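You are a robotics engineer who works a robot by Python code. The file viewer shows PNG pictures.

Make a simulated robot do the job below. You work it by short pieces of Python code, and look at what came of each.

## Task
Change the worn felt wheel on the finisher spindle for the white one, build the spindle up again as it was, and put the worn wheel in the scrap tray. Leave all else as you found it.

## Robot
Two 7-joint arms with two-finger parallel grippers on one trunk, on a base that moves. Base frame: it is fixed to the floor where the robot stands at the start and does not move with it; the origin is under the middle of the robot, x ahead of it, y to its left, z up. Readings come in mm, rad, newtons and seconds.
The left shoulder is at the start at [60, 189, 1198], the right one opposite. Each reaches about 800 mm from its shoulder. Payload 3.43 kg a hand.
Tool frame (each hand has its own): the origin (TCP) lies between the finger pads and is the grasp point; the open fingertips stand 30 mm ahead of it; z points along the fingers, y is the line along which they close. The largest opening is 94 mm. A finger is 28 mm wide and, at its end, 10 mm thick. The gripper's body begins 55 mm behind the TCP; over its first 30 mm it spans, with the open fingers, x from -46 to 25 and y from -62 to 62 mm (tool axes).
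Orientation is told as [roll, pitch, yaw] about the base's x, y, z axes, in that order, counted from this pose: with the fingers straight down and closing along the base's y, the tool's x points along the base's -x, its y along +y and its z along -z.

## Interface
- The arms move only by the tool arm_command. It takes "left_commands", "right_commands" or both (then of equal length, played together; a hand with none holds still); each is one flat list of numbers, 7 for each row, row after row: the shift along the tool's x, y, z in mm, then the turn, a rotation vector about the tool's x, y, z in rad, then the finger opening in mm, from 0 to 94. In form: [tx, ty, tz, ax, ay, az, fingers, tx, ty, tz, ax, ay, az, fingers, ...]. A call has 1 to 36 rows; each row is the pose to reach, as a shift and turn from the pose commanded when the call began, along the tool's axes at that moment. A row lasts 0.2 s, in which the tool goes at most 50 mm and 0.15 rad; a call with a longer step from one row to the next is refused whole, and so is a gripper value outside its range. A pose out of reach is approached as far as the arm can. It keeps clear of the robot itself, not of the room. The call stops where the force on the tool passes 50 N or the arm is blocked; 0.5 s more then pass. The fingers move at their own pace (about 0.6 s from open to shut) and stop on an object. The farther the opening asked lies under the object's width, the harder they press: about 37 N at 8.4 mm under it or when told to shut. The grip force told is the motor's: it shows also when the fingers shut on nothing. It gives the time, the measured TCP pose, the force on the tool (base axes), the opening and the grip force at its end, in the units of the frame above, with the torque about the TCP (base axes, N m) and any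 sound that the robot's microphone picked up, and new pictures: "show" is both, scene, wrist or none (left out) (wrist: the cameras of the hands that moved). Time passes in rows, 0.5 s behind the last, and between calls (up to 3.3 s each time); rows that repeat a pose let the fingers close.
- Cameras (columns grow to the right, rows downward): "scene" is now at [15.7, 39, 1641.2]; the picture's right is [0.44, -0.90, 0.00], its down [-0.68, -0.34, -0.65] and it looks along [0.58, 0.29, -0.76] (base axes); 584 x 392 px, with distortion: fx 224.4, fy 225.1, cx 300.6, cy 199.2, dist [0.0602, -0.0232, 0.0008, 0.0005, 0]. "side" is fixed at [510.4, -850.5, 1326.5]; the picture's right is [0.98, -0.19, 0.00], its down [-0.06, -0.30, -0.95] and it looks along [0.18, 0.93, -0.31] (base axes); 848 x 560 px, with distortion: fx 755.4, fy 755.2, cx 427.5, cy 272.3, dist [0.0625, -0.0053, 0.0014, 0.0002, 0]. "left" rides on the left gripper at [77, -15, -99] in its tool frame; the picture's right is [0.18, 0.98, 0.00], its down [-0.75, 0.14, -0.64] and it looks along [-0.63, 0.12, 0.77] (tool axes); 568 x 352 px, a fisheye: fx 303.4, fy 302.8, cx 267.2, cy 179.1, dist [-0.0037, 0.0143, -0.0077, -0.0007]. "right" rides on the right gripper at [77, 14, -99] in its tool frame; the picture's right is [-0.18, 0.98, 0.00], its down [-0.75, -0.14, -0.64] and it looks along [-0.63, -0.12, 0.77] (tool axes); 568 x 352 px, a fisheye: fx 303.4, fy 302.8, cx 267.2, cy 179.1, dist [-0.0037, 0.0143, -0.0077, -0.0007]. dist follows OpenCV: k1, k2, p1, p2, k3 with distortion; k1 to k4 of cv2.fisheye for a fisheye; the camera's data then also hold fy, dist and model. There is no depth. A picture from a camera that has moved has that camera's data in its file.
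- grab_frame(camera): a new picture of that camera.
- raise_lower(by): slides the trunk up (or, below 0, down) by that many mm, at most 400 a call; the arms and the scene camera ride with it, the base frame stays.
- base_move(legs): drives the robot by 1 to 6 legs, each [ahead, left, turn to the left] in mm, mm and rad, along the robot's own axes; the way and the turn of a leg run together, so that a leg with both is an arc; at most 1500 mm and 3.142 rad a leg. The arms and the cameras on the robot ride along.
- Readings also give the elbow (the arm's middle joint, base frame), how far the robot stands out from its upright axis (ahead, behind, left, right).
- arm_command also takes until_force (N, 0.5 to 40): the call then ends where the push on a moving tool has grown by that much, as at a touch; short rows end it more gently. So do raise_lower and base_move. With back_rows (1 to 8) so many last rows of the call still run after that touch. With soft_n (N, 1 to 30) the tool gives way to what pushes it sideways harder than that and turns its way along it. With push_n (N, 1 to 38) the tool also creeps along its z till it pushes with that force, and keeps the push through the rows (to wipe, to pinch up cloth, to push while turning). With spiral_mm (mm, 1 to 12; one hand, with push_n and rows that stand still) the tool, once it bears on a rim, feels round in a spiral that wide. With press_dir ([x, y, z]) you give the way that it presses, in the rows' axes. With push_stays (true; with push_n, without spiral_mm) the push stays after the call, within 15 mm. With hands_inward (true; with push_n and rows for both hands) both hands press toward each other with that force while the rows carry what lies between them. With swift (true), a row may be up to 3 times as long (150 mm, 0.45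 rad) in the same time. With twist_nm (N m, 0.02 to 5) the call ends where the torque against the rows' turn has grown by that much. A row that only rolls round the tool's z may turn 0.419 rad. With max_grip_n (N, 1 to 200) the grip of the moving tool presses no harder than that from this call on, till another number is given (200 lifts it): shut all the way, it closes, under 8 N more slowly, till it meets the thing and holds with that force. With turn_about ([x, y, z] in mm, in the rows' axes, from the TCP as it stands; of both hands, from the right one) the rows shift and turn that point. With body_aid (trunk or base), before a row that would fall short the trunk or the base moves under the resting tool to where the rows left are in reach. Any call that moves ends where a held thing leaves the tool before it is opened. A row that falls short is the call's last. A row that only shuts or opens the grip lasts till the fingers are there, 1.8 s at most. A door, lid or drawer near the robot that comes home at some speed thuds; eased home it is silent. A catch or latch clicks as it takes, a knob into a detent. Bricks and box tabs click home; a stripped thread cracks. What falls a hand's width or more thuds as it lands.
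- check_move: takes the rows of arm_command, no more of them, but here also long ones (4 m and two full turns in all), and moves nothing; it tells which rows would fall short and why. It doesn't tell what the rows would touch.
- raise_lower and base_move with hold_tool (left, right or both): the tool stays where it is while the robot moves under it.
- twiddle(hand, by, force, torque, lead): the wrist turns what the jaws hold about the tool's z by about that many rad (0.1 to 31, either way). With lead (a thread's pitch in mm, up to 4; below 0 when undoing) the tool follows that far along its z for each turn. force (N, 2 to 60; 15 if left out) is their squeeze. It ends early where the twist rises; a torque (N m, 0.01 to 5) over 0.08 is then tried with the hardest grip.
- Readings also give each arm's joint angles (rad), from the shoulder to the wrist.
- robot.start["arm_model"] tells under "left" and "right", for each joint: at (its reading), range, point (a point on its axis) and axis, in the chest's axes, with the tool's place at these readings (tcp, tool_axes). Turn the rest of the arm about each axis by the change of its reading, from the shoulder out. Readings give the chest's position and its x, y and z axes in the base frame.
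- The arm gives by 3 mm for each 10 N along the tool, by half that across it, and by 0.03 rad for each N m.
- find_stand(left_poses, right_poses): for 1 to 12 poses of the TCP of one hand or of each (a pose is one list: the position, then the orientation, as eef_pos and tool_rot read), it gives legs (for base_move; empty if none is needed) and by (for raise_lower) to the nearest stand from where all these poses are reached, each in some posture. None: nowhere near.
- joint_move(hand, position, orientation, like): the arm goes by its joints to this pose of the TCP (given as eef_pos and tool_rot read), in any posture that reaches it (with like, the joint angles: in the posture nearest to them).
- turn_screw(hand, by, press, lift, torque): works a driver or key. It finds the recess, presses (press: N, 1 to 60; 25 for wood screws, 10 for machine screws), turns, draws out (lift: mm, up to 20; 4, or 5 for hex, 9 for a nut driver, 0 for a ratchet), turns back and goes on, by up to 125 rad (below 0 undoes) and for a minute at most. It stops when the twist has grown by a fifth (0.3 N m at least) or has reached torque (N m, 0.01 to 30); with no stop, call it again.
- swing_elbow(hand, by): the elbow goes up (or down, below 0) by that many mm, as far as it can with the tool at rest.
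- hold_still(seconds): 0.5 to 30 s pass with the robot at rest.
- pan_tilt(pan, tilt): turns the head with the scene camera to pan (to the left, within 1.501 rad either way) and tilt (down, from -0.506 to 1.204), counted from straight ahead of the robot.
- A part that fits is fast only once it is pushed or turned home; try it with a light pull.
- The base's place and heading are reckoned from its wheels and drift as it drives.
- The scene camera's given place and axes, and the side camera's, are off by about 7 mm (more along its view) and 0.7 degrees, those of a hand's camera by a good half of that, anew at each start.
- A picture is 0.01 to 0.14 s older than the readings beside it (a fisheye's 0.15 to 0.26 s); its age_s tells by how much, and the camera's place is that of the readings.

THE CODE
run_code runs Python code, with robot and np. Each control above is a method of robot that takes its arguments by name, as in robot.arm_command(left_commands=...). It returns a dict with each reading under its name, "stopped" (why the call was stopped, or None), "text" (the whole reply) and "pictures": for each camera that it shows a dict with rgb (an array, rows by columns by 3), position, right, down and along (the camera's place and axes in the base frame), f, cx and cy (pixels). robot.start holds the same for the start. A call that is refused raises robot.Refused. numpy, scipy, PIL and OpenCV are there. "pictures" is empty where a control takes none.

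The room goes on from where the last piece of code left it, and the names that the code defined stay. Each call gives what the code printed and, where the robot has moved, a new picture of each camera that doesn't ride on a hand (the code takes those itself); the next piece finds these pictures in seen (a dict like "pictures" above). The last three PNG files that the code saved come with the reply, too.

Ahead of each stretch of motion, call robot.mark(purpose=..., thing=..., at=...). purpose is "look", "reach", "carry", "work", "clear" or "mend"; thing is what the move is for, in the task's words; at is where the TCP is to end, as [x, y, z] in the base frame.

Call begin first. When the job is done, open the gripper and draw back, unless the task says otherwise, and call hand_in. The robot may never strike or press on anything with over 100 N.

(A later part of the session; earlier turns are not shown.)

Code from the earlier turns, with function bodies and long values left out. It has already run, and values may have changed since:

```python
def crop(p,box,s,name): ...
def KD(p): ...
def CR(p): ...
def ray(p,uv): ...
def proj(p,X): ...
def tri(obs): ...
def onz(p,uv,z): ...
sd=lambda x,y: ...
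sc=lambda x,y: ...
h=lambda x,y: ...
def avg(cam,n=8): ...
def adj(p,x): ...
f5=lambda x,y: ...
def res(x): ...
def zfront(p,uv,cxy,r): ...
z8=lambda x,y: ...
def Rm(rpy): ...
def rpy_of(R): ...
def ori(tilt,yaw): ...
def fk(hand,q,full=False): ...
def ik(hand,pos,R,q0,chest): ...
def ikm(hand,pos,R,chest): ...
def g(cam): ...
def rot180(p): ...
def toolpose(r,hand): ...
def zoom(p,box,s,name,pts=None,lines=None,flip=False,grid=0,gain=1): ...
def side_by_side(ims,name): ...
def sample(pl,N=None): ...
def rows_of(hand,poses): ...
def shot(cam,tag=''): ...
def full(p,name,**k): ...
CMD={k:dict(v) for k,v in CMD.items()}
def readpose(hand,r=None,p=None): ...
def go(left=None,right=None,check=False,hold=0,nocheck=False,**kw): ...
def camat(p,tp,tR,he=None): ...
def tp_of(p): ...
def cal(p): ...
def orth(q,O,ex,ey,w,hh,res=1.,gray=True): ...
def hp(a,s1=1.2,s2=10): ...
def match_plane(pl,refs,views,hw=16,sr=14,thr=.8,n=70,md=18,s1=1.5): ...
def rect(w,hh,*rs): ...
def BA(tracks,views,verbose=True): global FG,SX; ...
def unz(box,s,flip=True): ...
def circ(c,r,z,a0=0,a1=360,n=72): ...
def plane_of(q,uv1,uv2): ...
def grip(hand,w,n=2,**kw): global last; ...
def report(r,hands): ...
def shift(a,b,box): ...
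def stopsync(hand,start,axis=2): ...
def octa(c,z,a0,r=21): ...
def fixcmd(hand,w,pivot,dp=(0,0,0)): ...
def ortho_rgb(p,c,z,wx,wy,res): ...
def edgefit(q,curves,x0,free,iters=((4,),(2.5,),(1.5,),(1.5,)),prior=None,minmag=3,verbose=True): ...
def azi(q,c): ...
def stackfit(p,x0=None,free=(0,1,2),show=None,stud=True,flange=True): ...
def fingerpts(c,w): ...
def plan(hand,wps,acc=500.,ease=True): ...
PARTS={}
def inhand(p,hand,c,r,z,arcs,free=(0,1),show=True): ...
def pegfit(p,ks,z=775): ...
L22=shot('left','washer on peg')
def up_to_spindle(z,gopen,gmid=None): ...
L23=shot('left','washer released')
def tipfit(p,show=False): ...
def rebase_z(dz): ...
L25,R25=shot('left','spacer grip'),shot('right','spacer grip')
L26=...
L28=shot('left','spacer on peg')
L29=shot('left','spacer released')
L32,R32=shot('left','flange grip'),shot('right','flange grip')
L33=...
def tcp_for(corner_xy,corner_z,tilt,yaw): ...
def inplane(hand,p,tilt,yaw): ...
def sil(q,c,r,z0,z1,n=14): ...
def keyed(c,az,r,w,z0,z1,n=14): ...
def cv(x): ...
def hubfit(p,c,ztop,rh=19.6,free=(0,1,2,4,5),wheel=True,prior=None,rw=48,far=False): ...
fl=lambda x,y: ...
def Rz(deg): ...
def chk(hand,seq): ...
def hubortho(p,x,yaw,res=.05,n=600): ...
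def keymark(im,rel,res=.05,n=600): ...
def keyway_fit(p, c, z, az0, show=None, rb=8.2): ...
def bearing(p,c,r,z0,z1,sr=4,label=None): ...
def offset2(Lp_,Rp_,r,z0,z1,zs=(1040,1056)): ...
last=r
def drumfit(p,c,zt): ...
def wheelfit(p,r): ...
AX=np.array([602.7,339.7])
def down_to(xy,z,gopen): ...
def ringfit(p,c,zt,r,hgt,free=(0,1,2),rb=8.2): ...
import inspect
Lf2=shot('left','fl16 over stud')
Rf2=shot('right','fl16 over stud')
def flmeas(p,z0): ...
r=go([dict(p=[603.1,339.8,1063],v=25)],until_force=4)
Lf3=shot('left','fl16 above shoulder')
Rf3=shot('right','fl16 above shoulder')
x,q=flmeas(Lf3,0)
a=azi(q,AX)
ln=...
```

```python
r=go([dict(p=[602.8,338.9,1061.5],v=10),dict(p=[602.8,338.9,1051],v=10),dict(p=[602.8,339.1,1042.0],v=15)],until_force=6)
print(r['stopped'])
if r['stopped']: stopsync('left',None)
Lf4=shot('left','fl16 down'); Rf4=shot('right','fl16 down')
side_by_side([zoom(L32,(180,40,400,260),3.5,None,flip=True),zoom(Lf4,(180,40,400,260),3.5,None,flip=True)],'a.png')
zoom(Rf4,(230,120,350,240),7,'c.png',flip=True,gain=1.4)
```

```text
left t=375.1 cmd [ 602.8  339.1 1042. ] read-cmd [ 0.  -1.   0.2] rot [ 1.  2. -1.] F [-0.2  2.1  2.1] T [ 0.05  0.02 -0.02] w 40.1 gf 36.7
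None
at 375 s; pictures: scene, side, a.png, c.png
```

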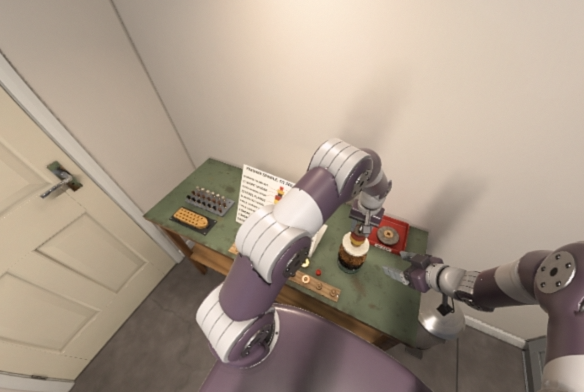

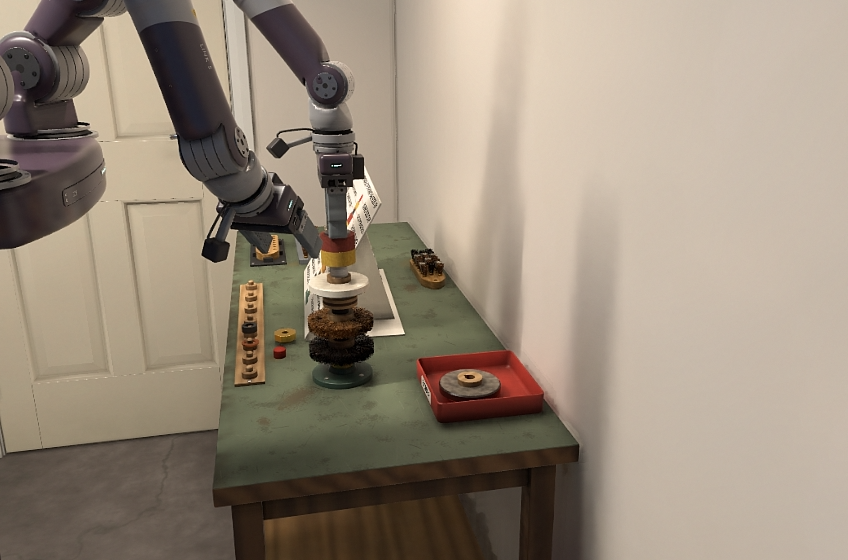

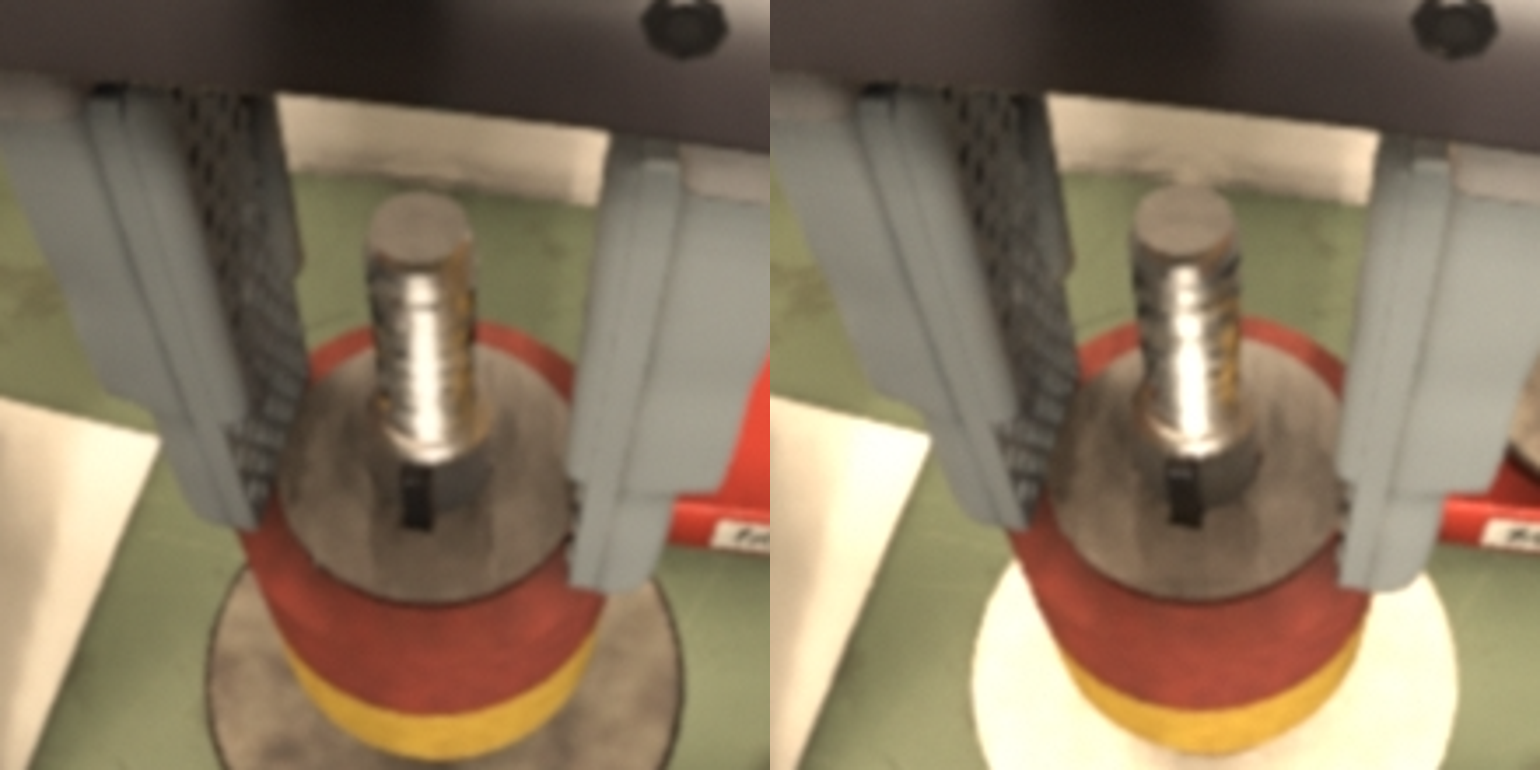

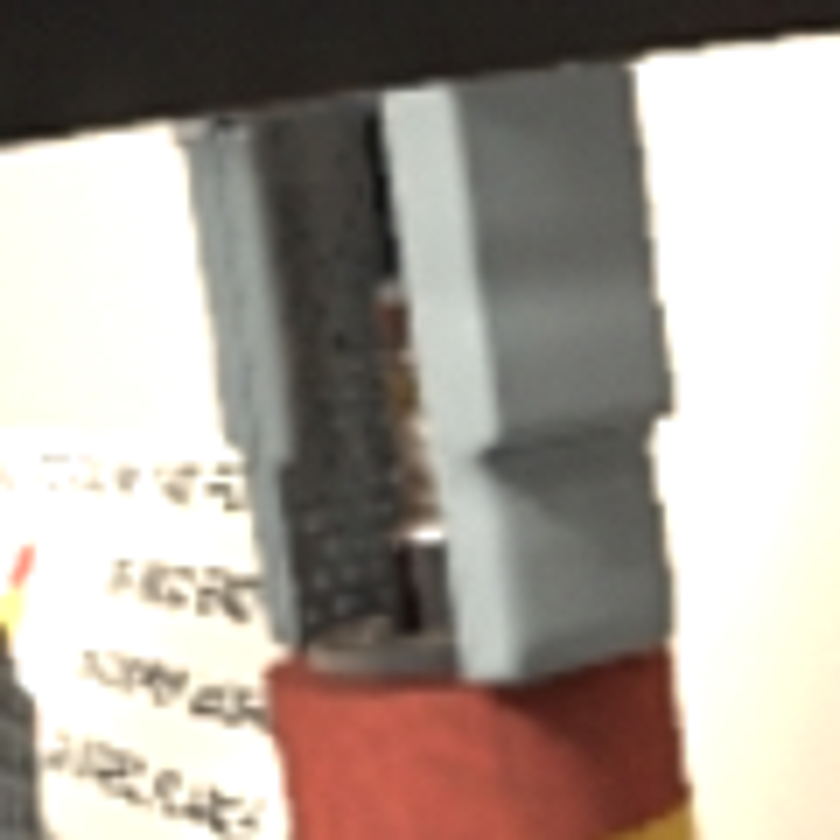

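```python
robot.mark(purpose='clear',thing='steel flange',at=[602.8,339.1,1122])
grip('left',50,n=1)
robot.mark(purpose='reach',thing='short spacer',at=[443.1,536.0,809.5])
r=down_to([443.1,536.0],822,40)
Ls0=shot('left','short hover'); Rs0=shot('right','fl16 seated')
print(readpose('left',p=Ls0)[:2])
pi=PARTS['short']['putimg']; pi=pi if isinstance(pi,dict) else pi[0]
side_by_side([zoom(pi,(180,40,400,260),3.5,None,flip=True,gain=1.5),zoom(Ls0,(180,40,400,260),3.5,None,flip=True,gain=1.5)],'a.png')
zoom(Rs0,(230,120,350,240),7,'c.png',flip=True,gain=1.4)
print(pi['cmd']['left']['p'],pi['tag'], L28['tag'],L28['cmd']['left']['p'],L29['tag'],L29['cmd']['left']['p'])
```

```text
left t=375.7 cmd [ 602.8  339.1 1042. ] read-cmd [ 0.  -1.4  0.2] rot [ 1.  2. -1.] F [-0.3 -0.6  3.1] T [-0.03 -0.04 -0.03] w 50.1 gf 0.0
left t=379.6 cmd [443.1 536.  822. ] read-cmd [-0.6  1.   1.4] rot [-3.  3. -4.] F [0.1 0.4 0.1] T [-0.01  0.02  0.04] w 39.9 gf 0.1
(array([442.5, 537. , 823.4]), array([441.33, 538.5 , 821.37]))
[442.8  538.4  809.32] spacer on peg spacer on peg [442.8  538.4  809.32] spacer released [442.8  538.4  809.32]
at 380 s; pictures: scene, side, a.png, c.png
```

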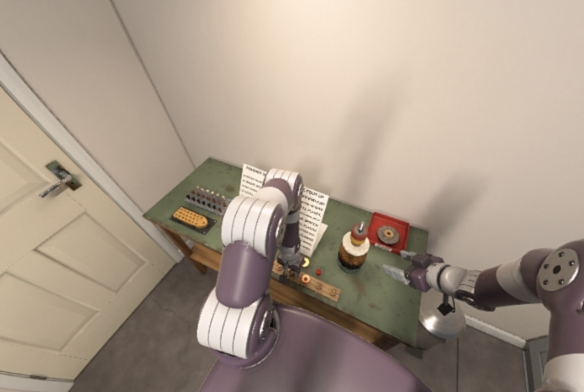

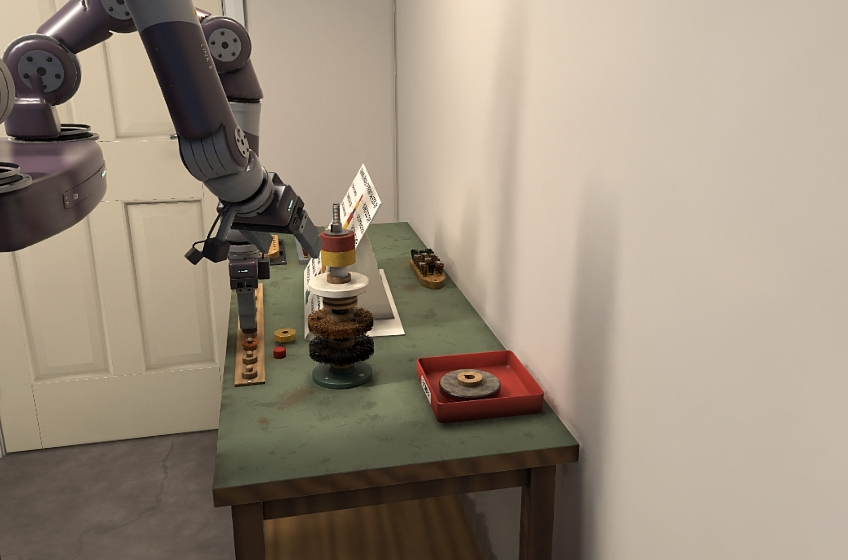

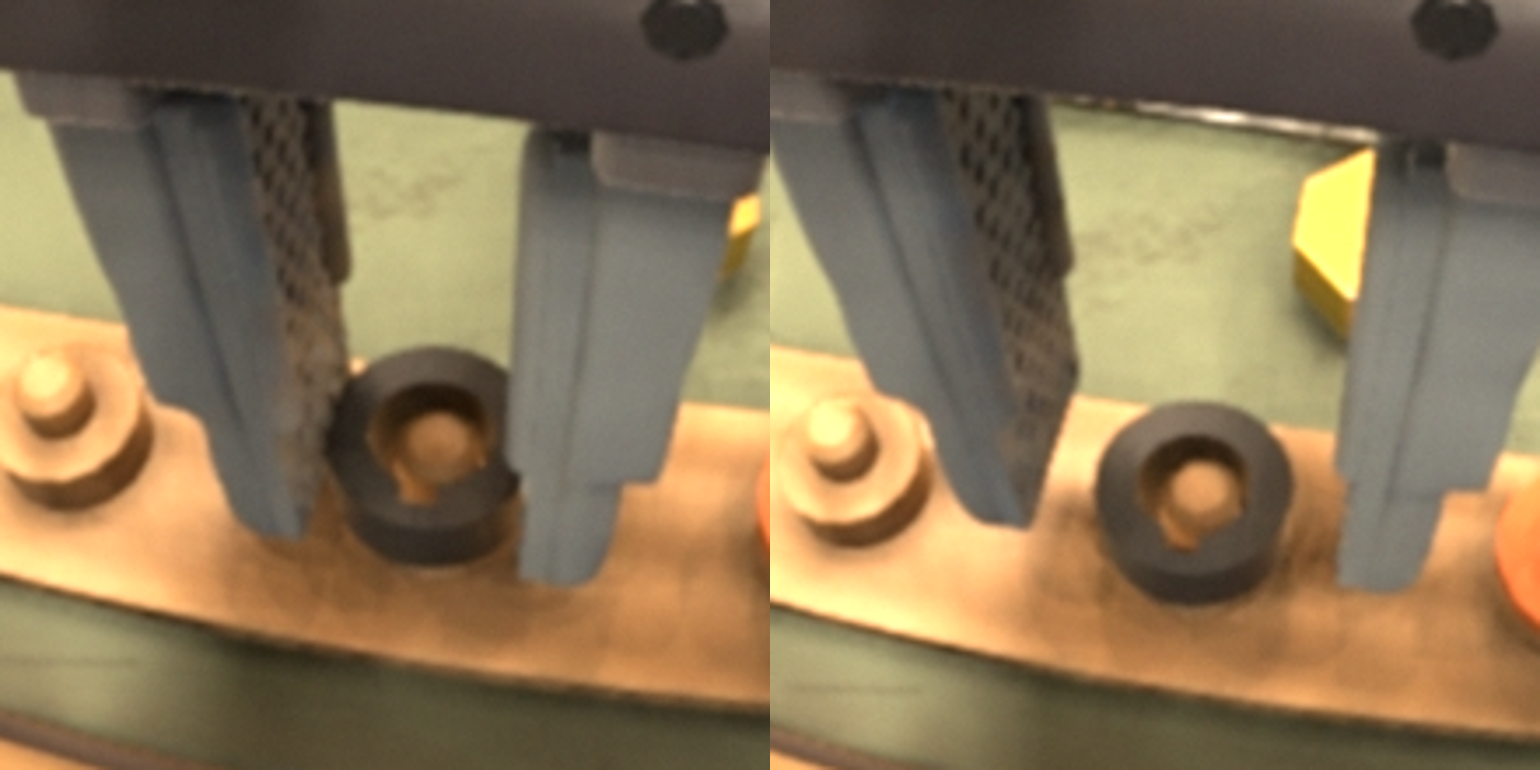

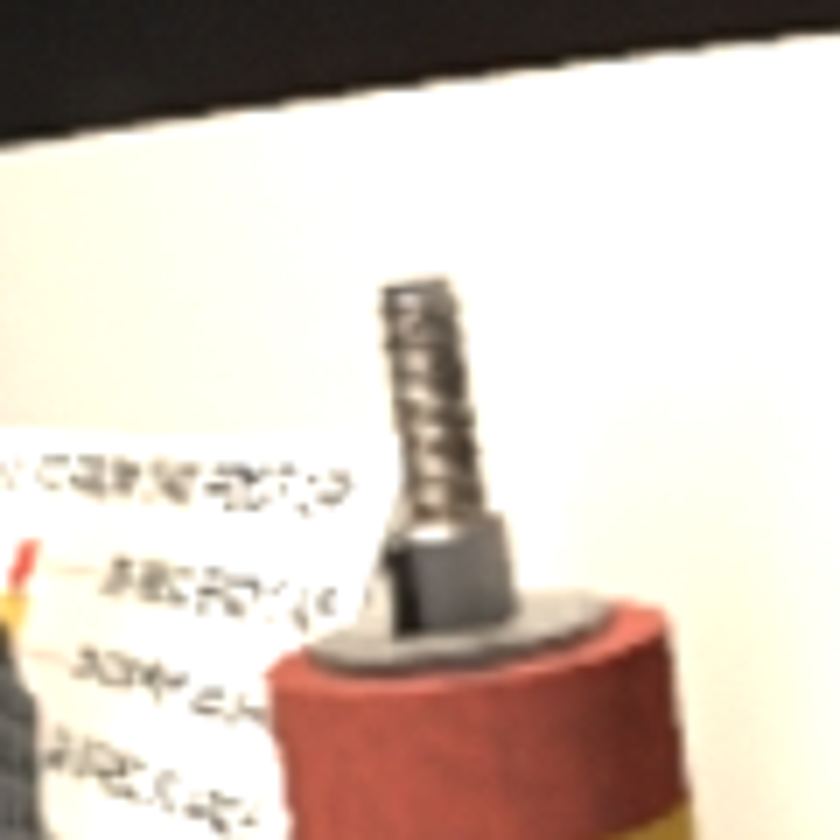

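```python
ims=[]
for p,c in ((L29,[443.5,538.4]),(Ls0,[443.5,536.5])):
    t,tc,R=readpose('left',r=p['r'],p=p); print('tcp',t,tc)
    q=cal(p); a=azi(q,c)
    x,ln=edgefit(q,lambda x:[circ(x[:2],14.4,x[2],a+100,a+260,30),circ(x[:2],14.4,x[2]-11.5,a-55,a+55,26)],[*c,787],(0,1),iters=((6,),(3,),(2,),(1.5,)))
    x2,ln2=edgefit(q,lambda x:[circ(x[:2],x[3],x[2],a+100,a+260,30),circ(x[:2],x[3],x[2]-11.5,a-55,a+55,26)],[*x,14.4],(0,1,2),iters=((2,),(1.5,)))
    keyway_fit(p,x[:2],787,181)
    ims.append(zoom(p,(230,60,350,180),6,None,flip=True,gain=1.8,lines=ln))
side_by_side(ims,'a.png')
```

```text
tcp [442.8 538.9 809.4] [443.38 540.85 809.76]
  fit [444.07 537.84 787.  ] n 56 / 56 mad 0.33
  fit [444.78 538.   785.77  14.4 ] n 56 / 56 mad 0.12
  keyway [445.83 537.3  168.59   2.32  11.89   0.13   5.5 ] rms 7.8
tcp [442.5 537.  823.4] [441.33 538.5  821.37]
  fit [443.97 537.25 787.  ] n 55 / 56 mad 0.4
  fit [444.95 537.53 785.12  14.4 ] n 56 / 56 mad 0.1
  keyway [445.98 536.82 166.78   0.61  11.02  -0.37   5.53] rms 8.6
at 380 s; pictures: a.png
```

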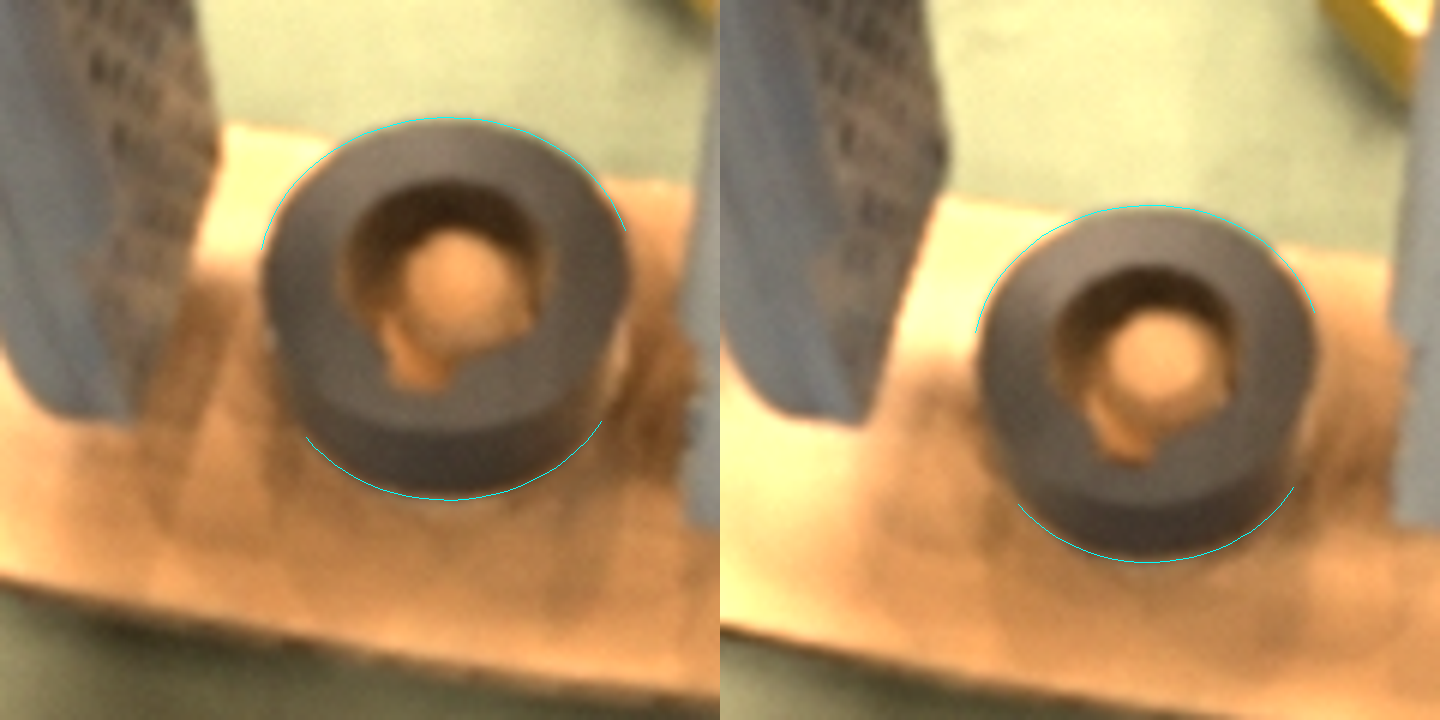

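```python
a0=np.array([444.07,537.84,787])-cal(L29)['position']; a1=np.array([443.97,537.25,787])-cal(Ls0)['position']
print(a0,a1,a1-a0, CMD['left']['p']+a1-a0)
```

```text
[  72.     17.73 -118.91] [  71.6    19.54 -131.6 ] [ -0.4    1.81 -12.68] [442.7  537.81 809.32]
at 380 s; pictures: none, as the robot has not moved
```

```python
r=go([dict(p=[443.3,537.6,809.5],v=40)])
grip('left',18)
Ls1=shot('left','short gripped')
assert 25<last['left_gripper_width']<30
robot.mark(purpose='carry',thing='short spacer',at=[602.2,339.4,1051.5])
xy=CMD['left']['p'][:2].copy()
r=go([dict(p=[*xy,823.5],v=50),dict(p=[*xy,1122],b=100,v=240),dict(p=[602.2,339.4,1132],b=22,v=240),dict(p=[602.2,339.4,1105],v=70)])
Ls2=shot('left','short over stud'); Rs2=shot('right','short over stud')
print(readpose('left',p=Ls2)[:2], L26['cmd']['left']['p'],L26['r']['left_eef_pos'])
side_by_side([zoom(L26,(180,40,400,260),3.5,None,flip=True,gain=1.3),zoom(Ls2,(180,40,400,260),3.5,None,flip=True,gain=1.3)],'a.png')
zoom(Rs2,(230,120,350,240),7,'c.png',flip=True,gain=1.4)
```

```text
left t=380.7 cmd [443.3 537.6 809.5] read-cmd [1.4 1.6 0.8] rot [-3.  2. -4.] F [0.1 0.9 0.4] T [-0.02 -0.02 -0.01] w 39.9 gf 0.0
left t=381.5 cmd [443.3 537.6 809.5] read-cmd [1.4 1.4 0.9] rot [-3.  3. -4.] F [0.5 0.8 0.9] T [ 0.    0.   -0.03] w 27.4 gf 35.1
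left t=385.4 cmd [ 602.2  339.4 1105. ] read-cmd [-0.8  0.4 -0.1] rot [-1.  3. -4.] F [ 1.1  0.  -0.9] T [ 0.01  0.02 -0.01] w 27.4 gf 35.1
(array([ 601.4,  339.8, 1104.9]), array([ 600.37,  340.04, 1104.49])) [ 603.1  339.9 1104. ] [601.1, 339.8, 1103.0]
at 385 s; pictures: scene, side, a.png, c.png
```

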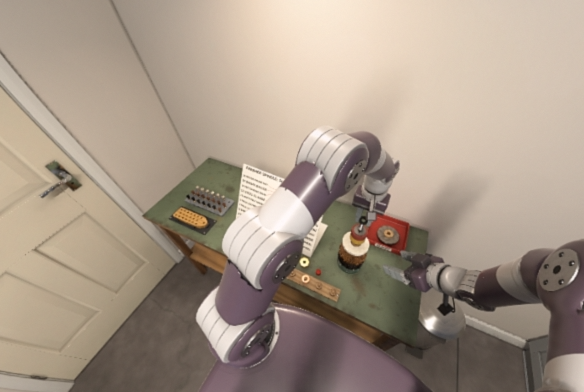

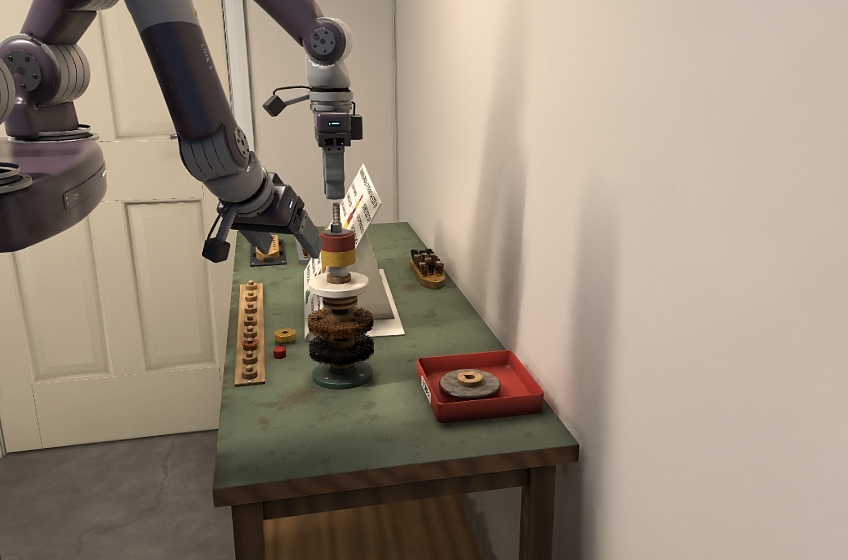

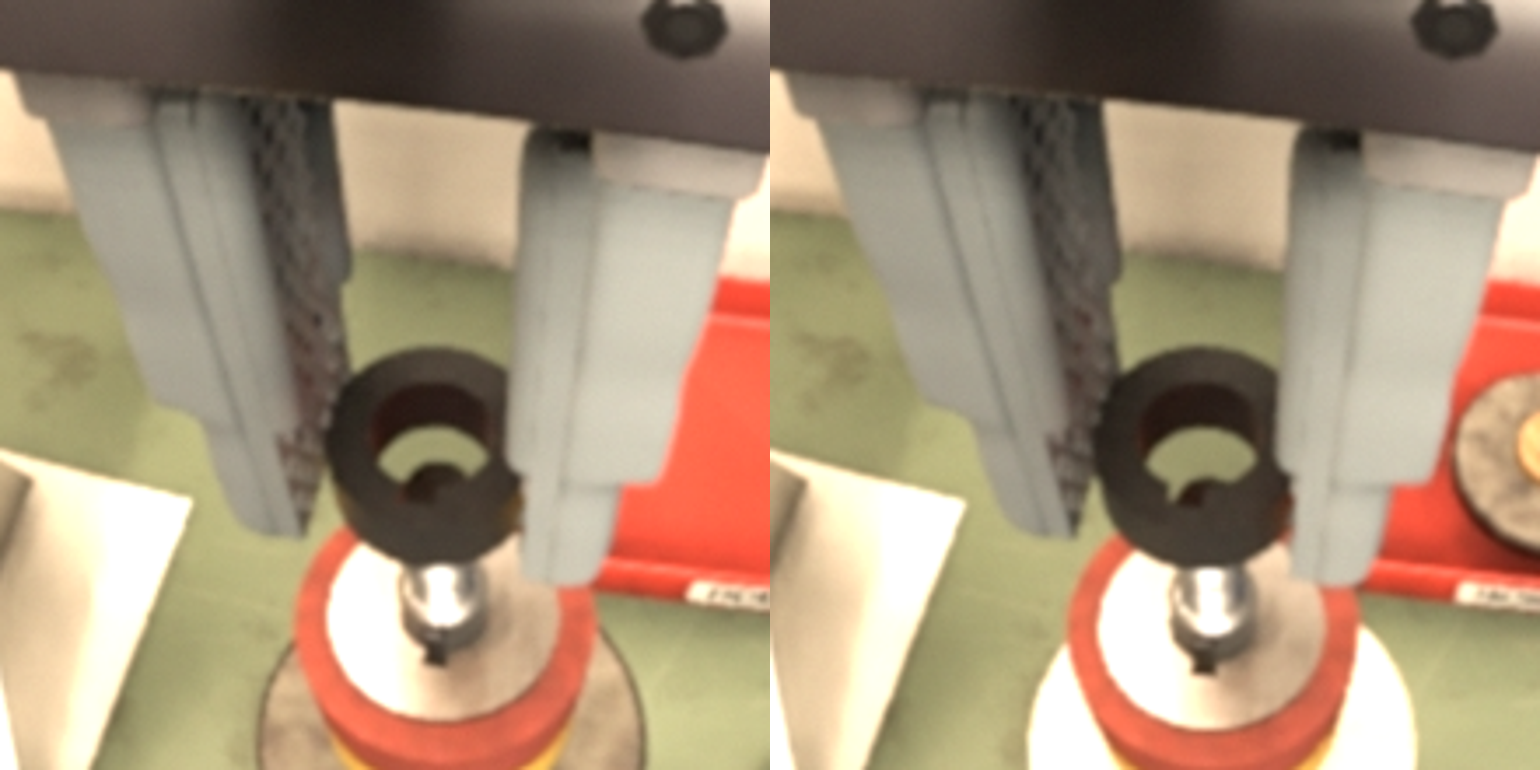

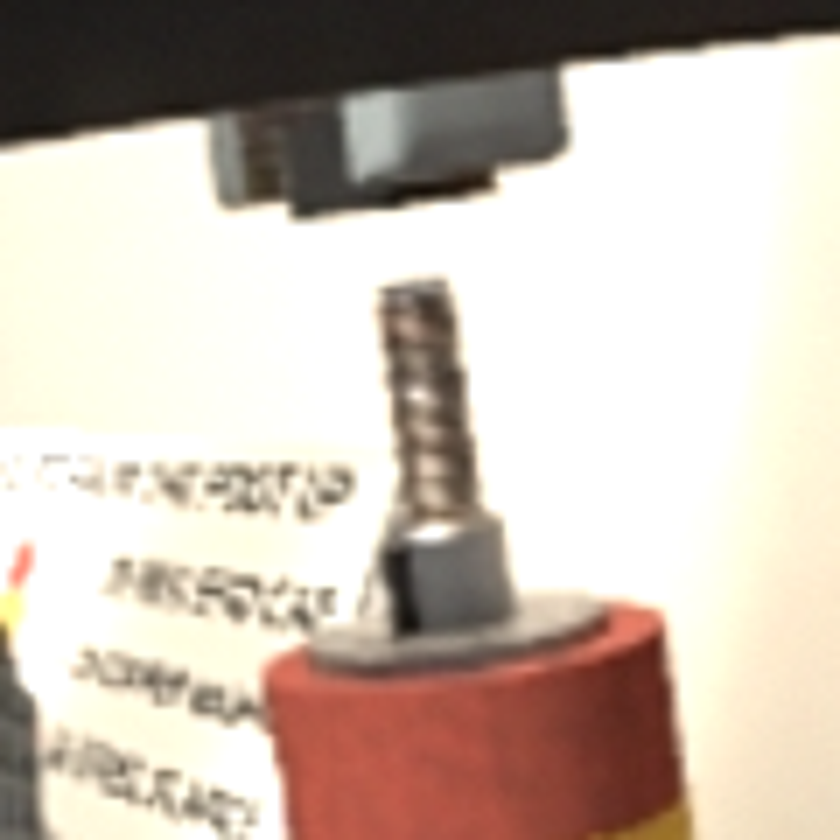

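```python
r=go([dict(p=[603.0,339.3,1100.5],v=20),dict(p=[603.0,339.3,1070],v=25)],until_force=4)
print(r['stopped'])
Ls3=shot('left','short above shoulder'); Rs3=shot('right','short above shoulder')
print(readpose('left',p=Ls3)[:2])
side_by_side([zoom(L25,(180,40,400,260),3.5,None,flip=True,gain=1.3),zoom(Ls3,(180,40,400,260),3.5,None,flip=True,gain=1.3)],'a.png')
zoom(Rs3,(230,120,350,240),7,'c.png',flip=True,gain=1.4)
def relfit(p,zt,r,hgt):
    q=cal(p); a=azi(q,AX)
    x,ln=edgefit(q,lambda x:[circ(x[:2],r,zt,a+125,a+235,30),circ(x[:2],r,zt-hgt,a-55,a+55,26)],[*AX],(0,1),iters=((5,),(3,),(2,),(1.5,)))
    y,l2=edgefit(q,lambda x:[circ(x[:2],21,1016.5,a-75,a+75,30),circ(x[:2],27.45,1014-23.5,a-45,a+45,20)],[*AX],(0,1),iters=((4,),(3,),(2,),(1.5,)))
    print('part-axis',x-y); return ln+l2
zt=lambda p:tp_of(p)[0][2]-23.5
l=relfit(L25,zt(L25),14.4,11.5); l=relfit(L26,zt(L26),14.4,11.5); l=relfit(Ls2,zt(Ls2),14.4,11.5); l=relfit(Ls3,zt(Ls3),14.4,11.5)
zoom(Ls3,(200,30,380,210),5,'b.png',flip=True,lines=l,gain=1.3)
```

```text
left t=387.4 cmd [ 603.   339.3 1070. ] read-cmd [ 1.2 -0.3 -0.1] rot [-1.  3. -4.] F [0.3 0.2 0.3] T [ 0.01 -0.03  0.01] w 27.4 gf 34.9
None
(array([ 604.2,  339. , 1069.9]), array([ 603.09,  340.27, 1069.14]))
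  fit [603.31 341.41] n 38 / 56 mad 0.45
  fit [604.55 339.05] n 43 / 50 mad 0.47
part-axis [-1.24  2.36]
  fit [605.45 339.9 ] n 55 / 56 mad 0.08
  fit [605.56 339.57] n 50 / 50 mad 0.51
part-axis [-0.1   0.32]
  fit [604.32 339.71] n 56 / 56 mad 0.37
  fit [603.69 339.24] n 47 / 50 mad 0.09
part-axis [0.63 0.47]
  fit [604.8  339.47] n 54 / 56 mad 0.59
  fit [602.83 338.87] n 47 / 50 mad 0.12
part-axis [1.97 0.6 ]
at 387 s; pictures: scene, side, a.png, c.png, b.png
```

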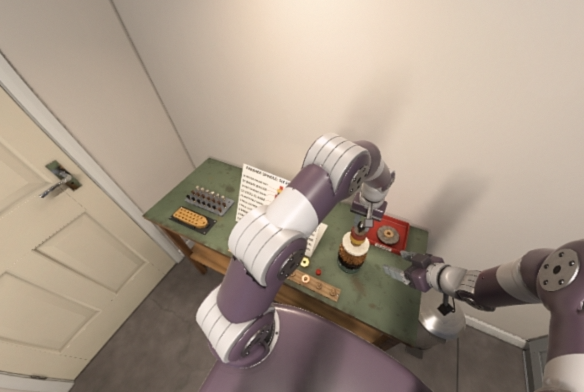

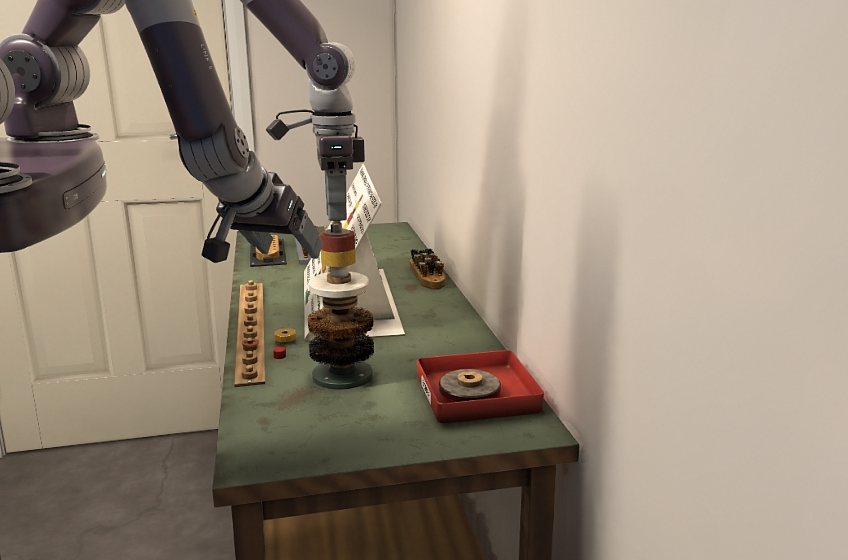

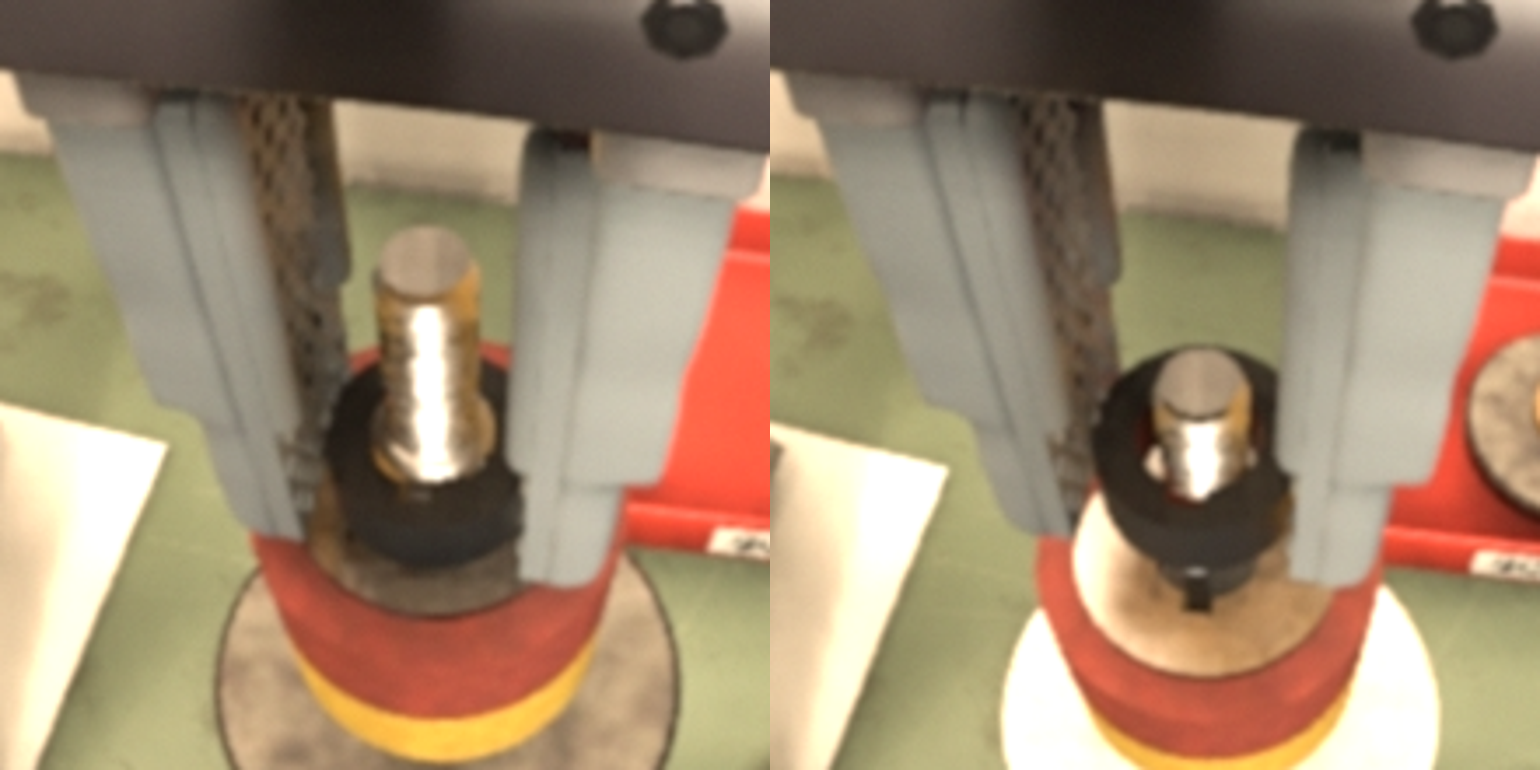

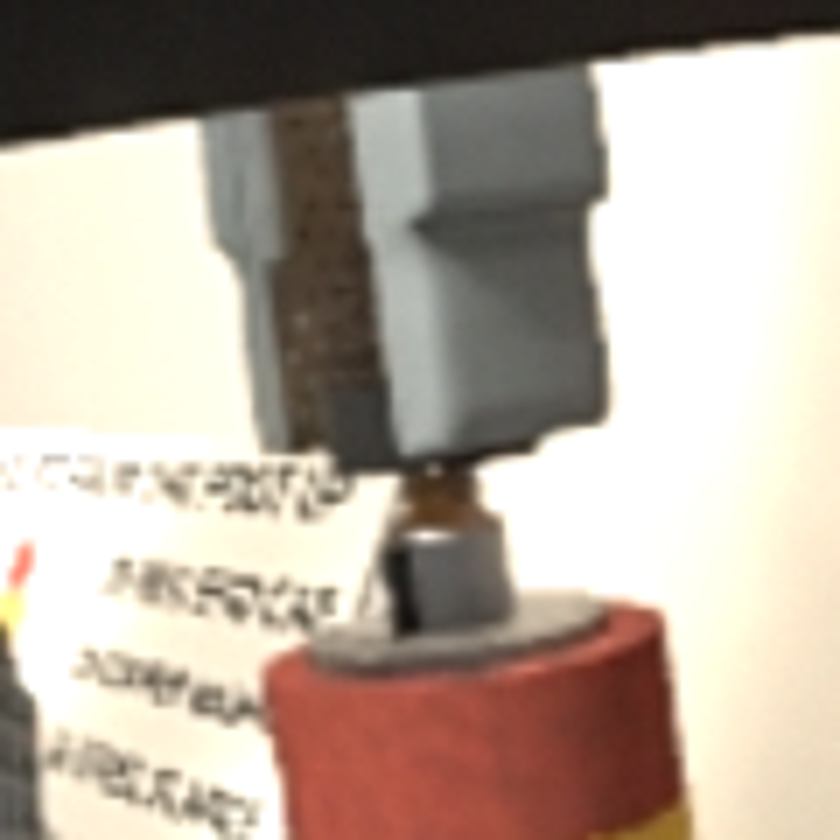

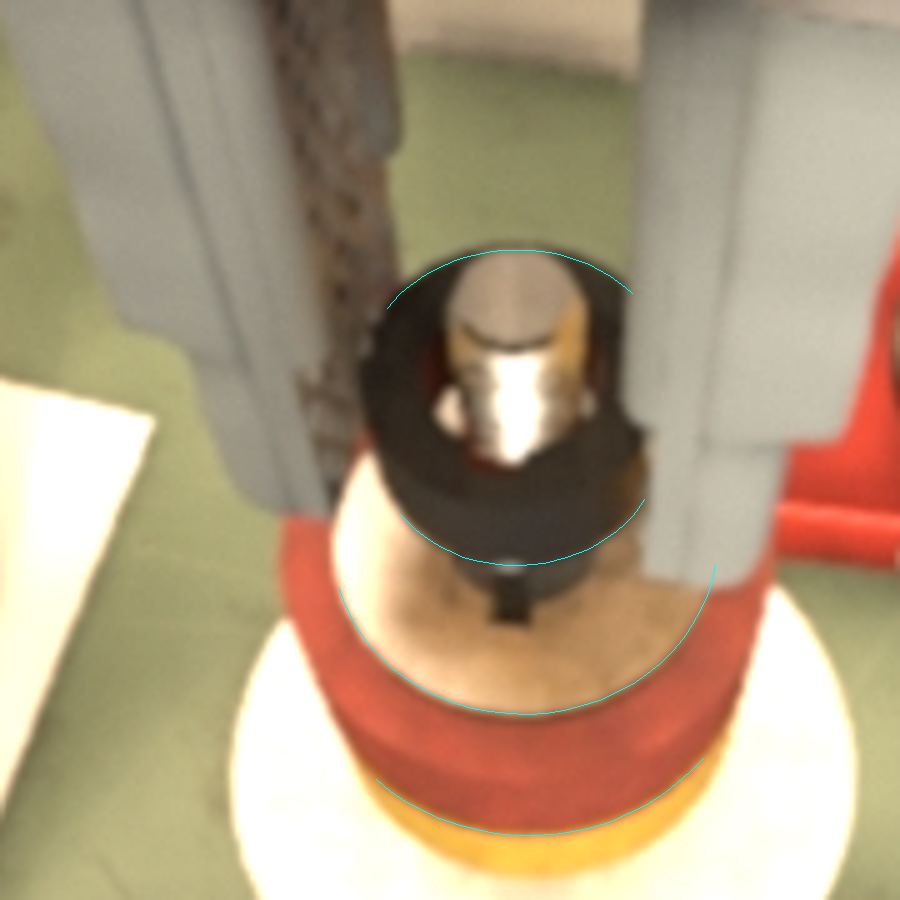

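```python
r=go([dict(p=[603.0,338.9,1068],v=12),dict(p=[603.0,338.9,1058],v=10),dict(p=[602.8,339.1,1049.0],v=12)],until_force=6)
print(r['stopped'])
if r['stopped']: stopsync('left',None)
Ls4=shot('left','short down'); Rs4=shot('right','short down')
side_by_side([zoom(L25,(180,40,400,260),3.5,None,flip=True,gain=1.3),zoom(Ls4,(180,40,400,260),3.5,None,flip=True,gain=1.3)],'a.png')
zoom(Rs4,(230,120,350,240),7,'c.png',flip=True,gain=1.4)
```

```text
left t=389.8 cmd [ 602.8  339.1 1049. ] read-cmd [ 0.3  0.3 -0.2] rot [-1.  3. -4.] F [-0.4  0.6 -0.3] T [ 0.03  0.   -0.02] w 27.4 gf 35.2
None
at 390 s; pictures: scene, side, a.png, c.png
```

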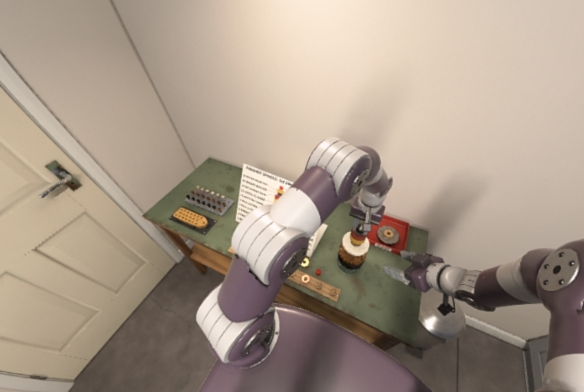

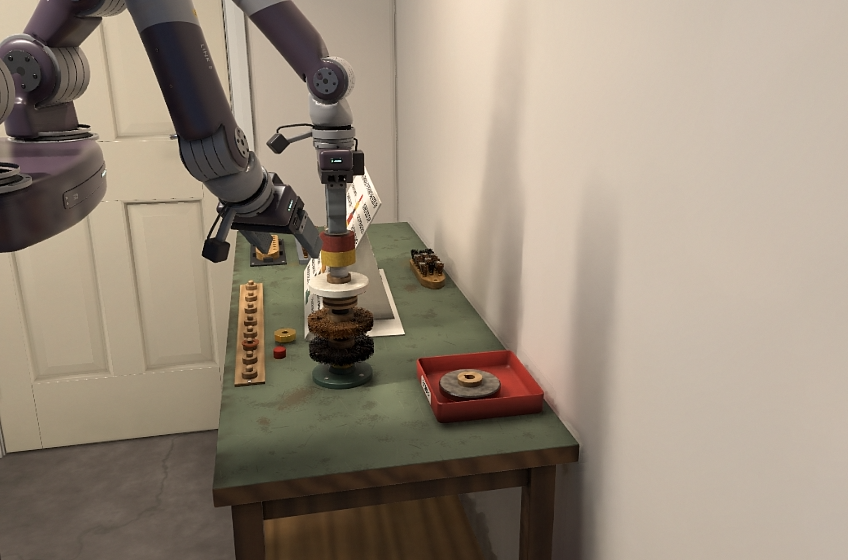

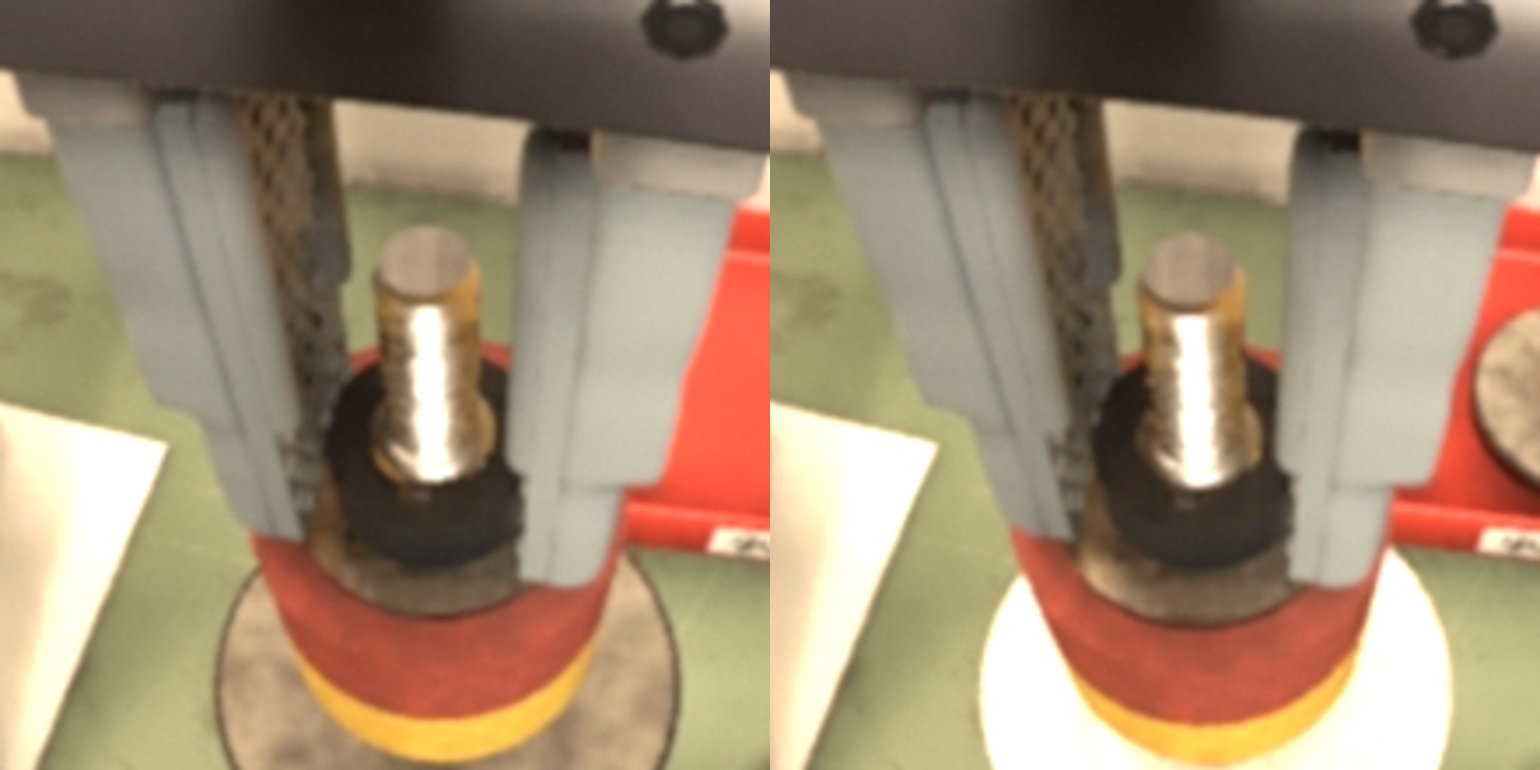

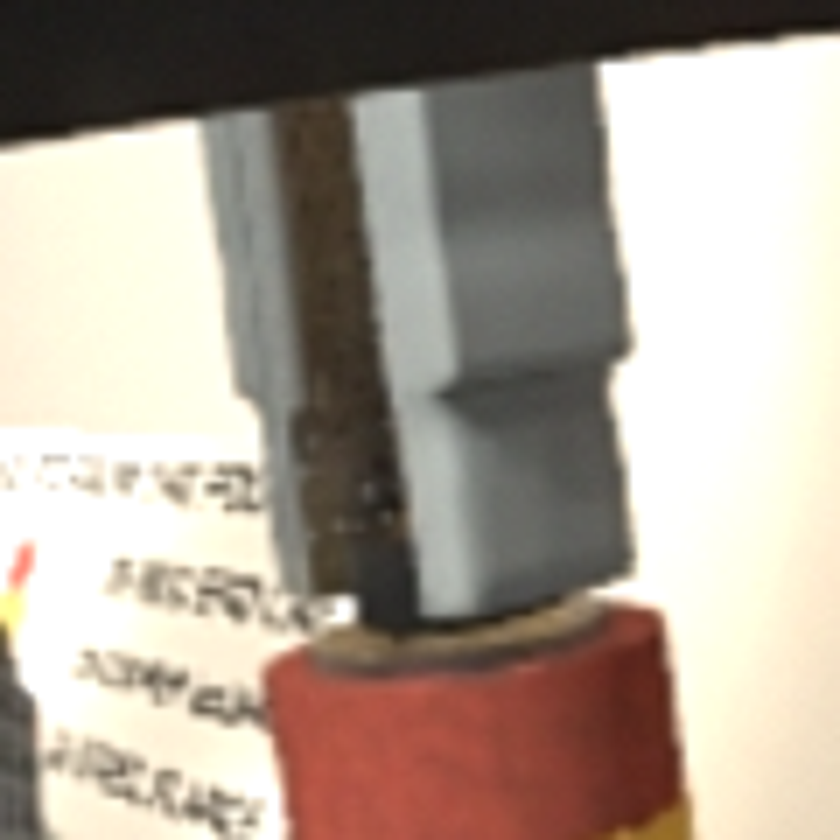

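```python
robot.mark(purpose='clear',thing='short spacer',at=[602.8,339.1,1122])
grip('left',40,n=1)
robot.mark(purpose='reach',thing='copper washer',at=[446.5,475.5,805])
r=down_to([446.5,475.3],817.5,42)
Lw0=shot('left','washer hover'); Rw0=shot('right','short seated')
print(readpose('left',p=Lw0)[:2])
side_by_side([zoom(L23,(180,40,400,260),3.5,None,flip=True,gain=1.2),zoom(Lw0,(180,40,400,260),3.5,None,flip=True,gain=1.2)],'a.png')
zoom(Rw0,(230,120,350,240),7,'c.png',flip=True,gain=1.4)
print(L22['tag'],L22['cmd']['left']['p'],L23['tag'],L23['cmd']['left']['p'])
ims=[];res=[]
for p,c in ((L23,[446.5,476.3]),(Lw0,[446.5,475.5])):
    t,tc,R=readpose('left',r=p['r'],p=p); print('tcp',t,tc)
    q=cal(p); a=azi(q,c)
    x,ln=edgefit(q,lambda x:[circ(x[:2],15.2,778,a+100,a+260,30),circ(x[:2],15.2,775.5,a-70,a+70,26)],[*c],(0,1),iters=((6,),(3,),(2,),(1.5,)))
    res.append(np.array([*x,778])-q['position'])
    ims.append(zoom(p,(230,60,350,180),6,None,flip=True,gain=1.2,lines=ln))
side_by_side(ims,'b.png'); print(res, CMD['left']['p']+res[1]-res[0])
```

```text
left t=390.4 cmd [ 602.8  339.1 1049. ] read-cmd [ 0.   0.3 -0.1] rot [-1.  3. -4.] F [ 0.5 -0.3  1.1] T [0.01 0.04 0.02] w 40.7 gf 0.0
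left t=394.2 cmd [446.5 475.3 817.5] read-cmd [-1.2  1.3  1.1] rot [ 2.  1. -1.] F [-0.4 -0.2 -0.3] T [ 0.02 -0.02  0.  ] w 41.6 gf 0.1
(array([445.3, 476.6, 818.6]), array([445.17, 478.13, 818.31]))
washer on peg [446.5 476.3 803.5] washer released [446.5 476.3 803.5]
tcp [446.2 476.  804.2] [446.77 476.65 802.94]
  fit [447.32 476.48] n 56 / 56 mad 0.44
tcp [445.3 476.6 818.6] [445.17 478.13 818.31]
  fit [448.12 475.75] n 54 / 56 mad 0.26
[array([  71.55,   18.47, -122.1 ]), array([  72.35,   18.74, -136.1 ])] [447.29 475.57 803.5 ]
at 394 s; pictures: scene, side, a.png, c.png, b.png
```

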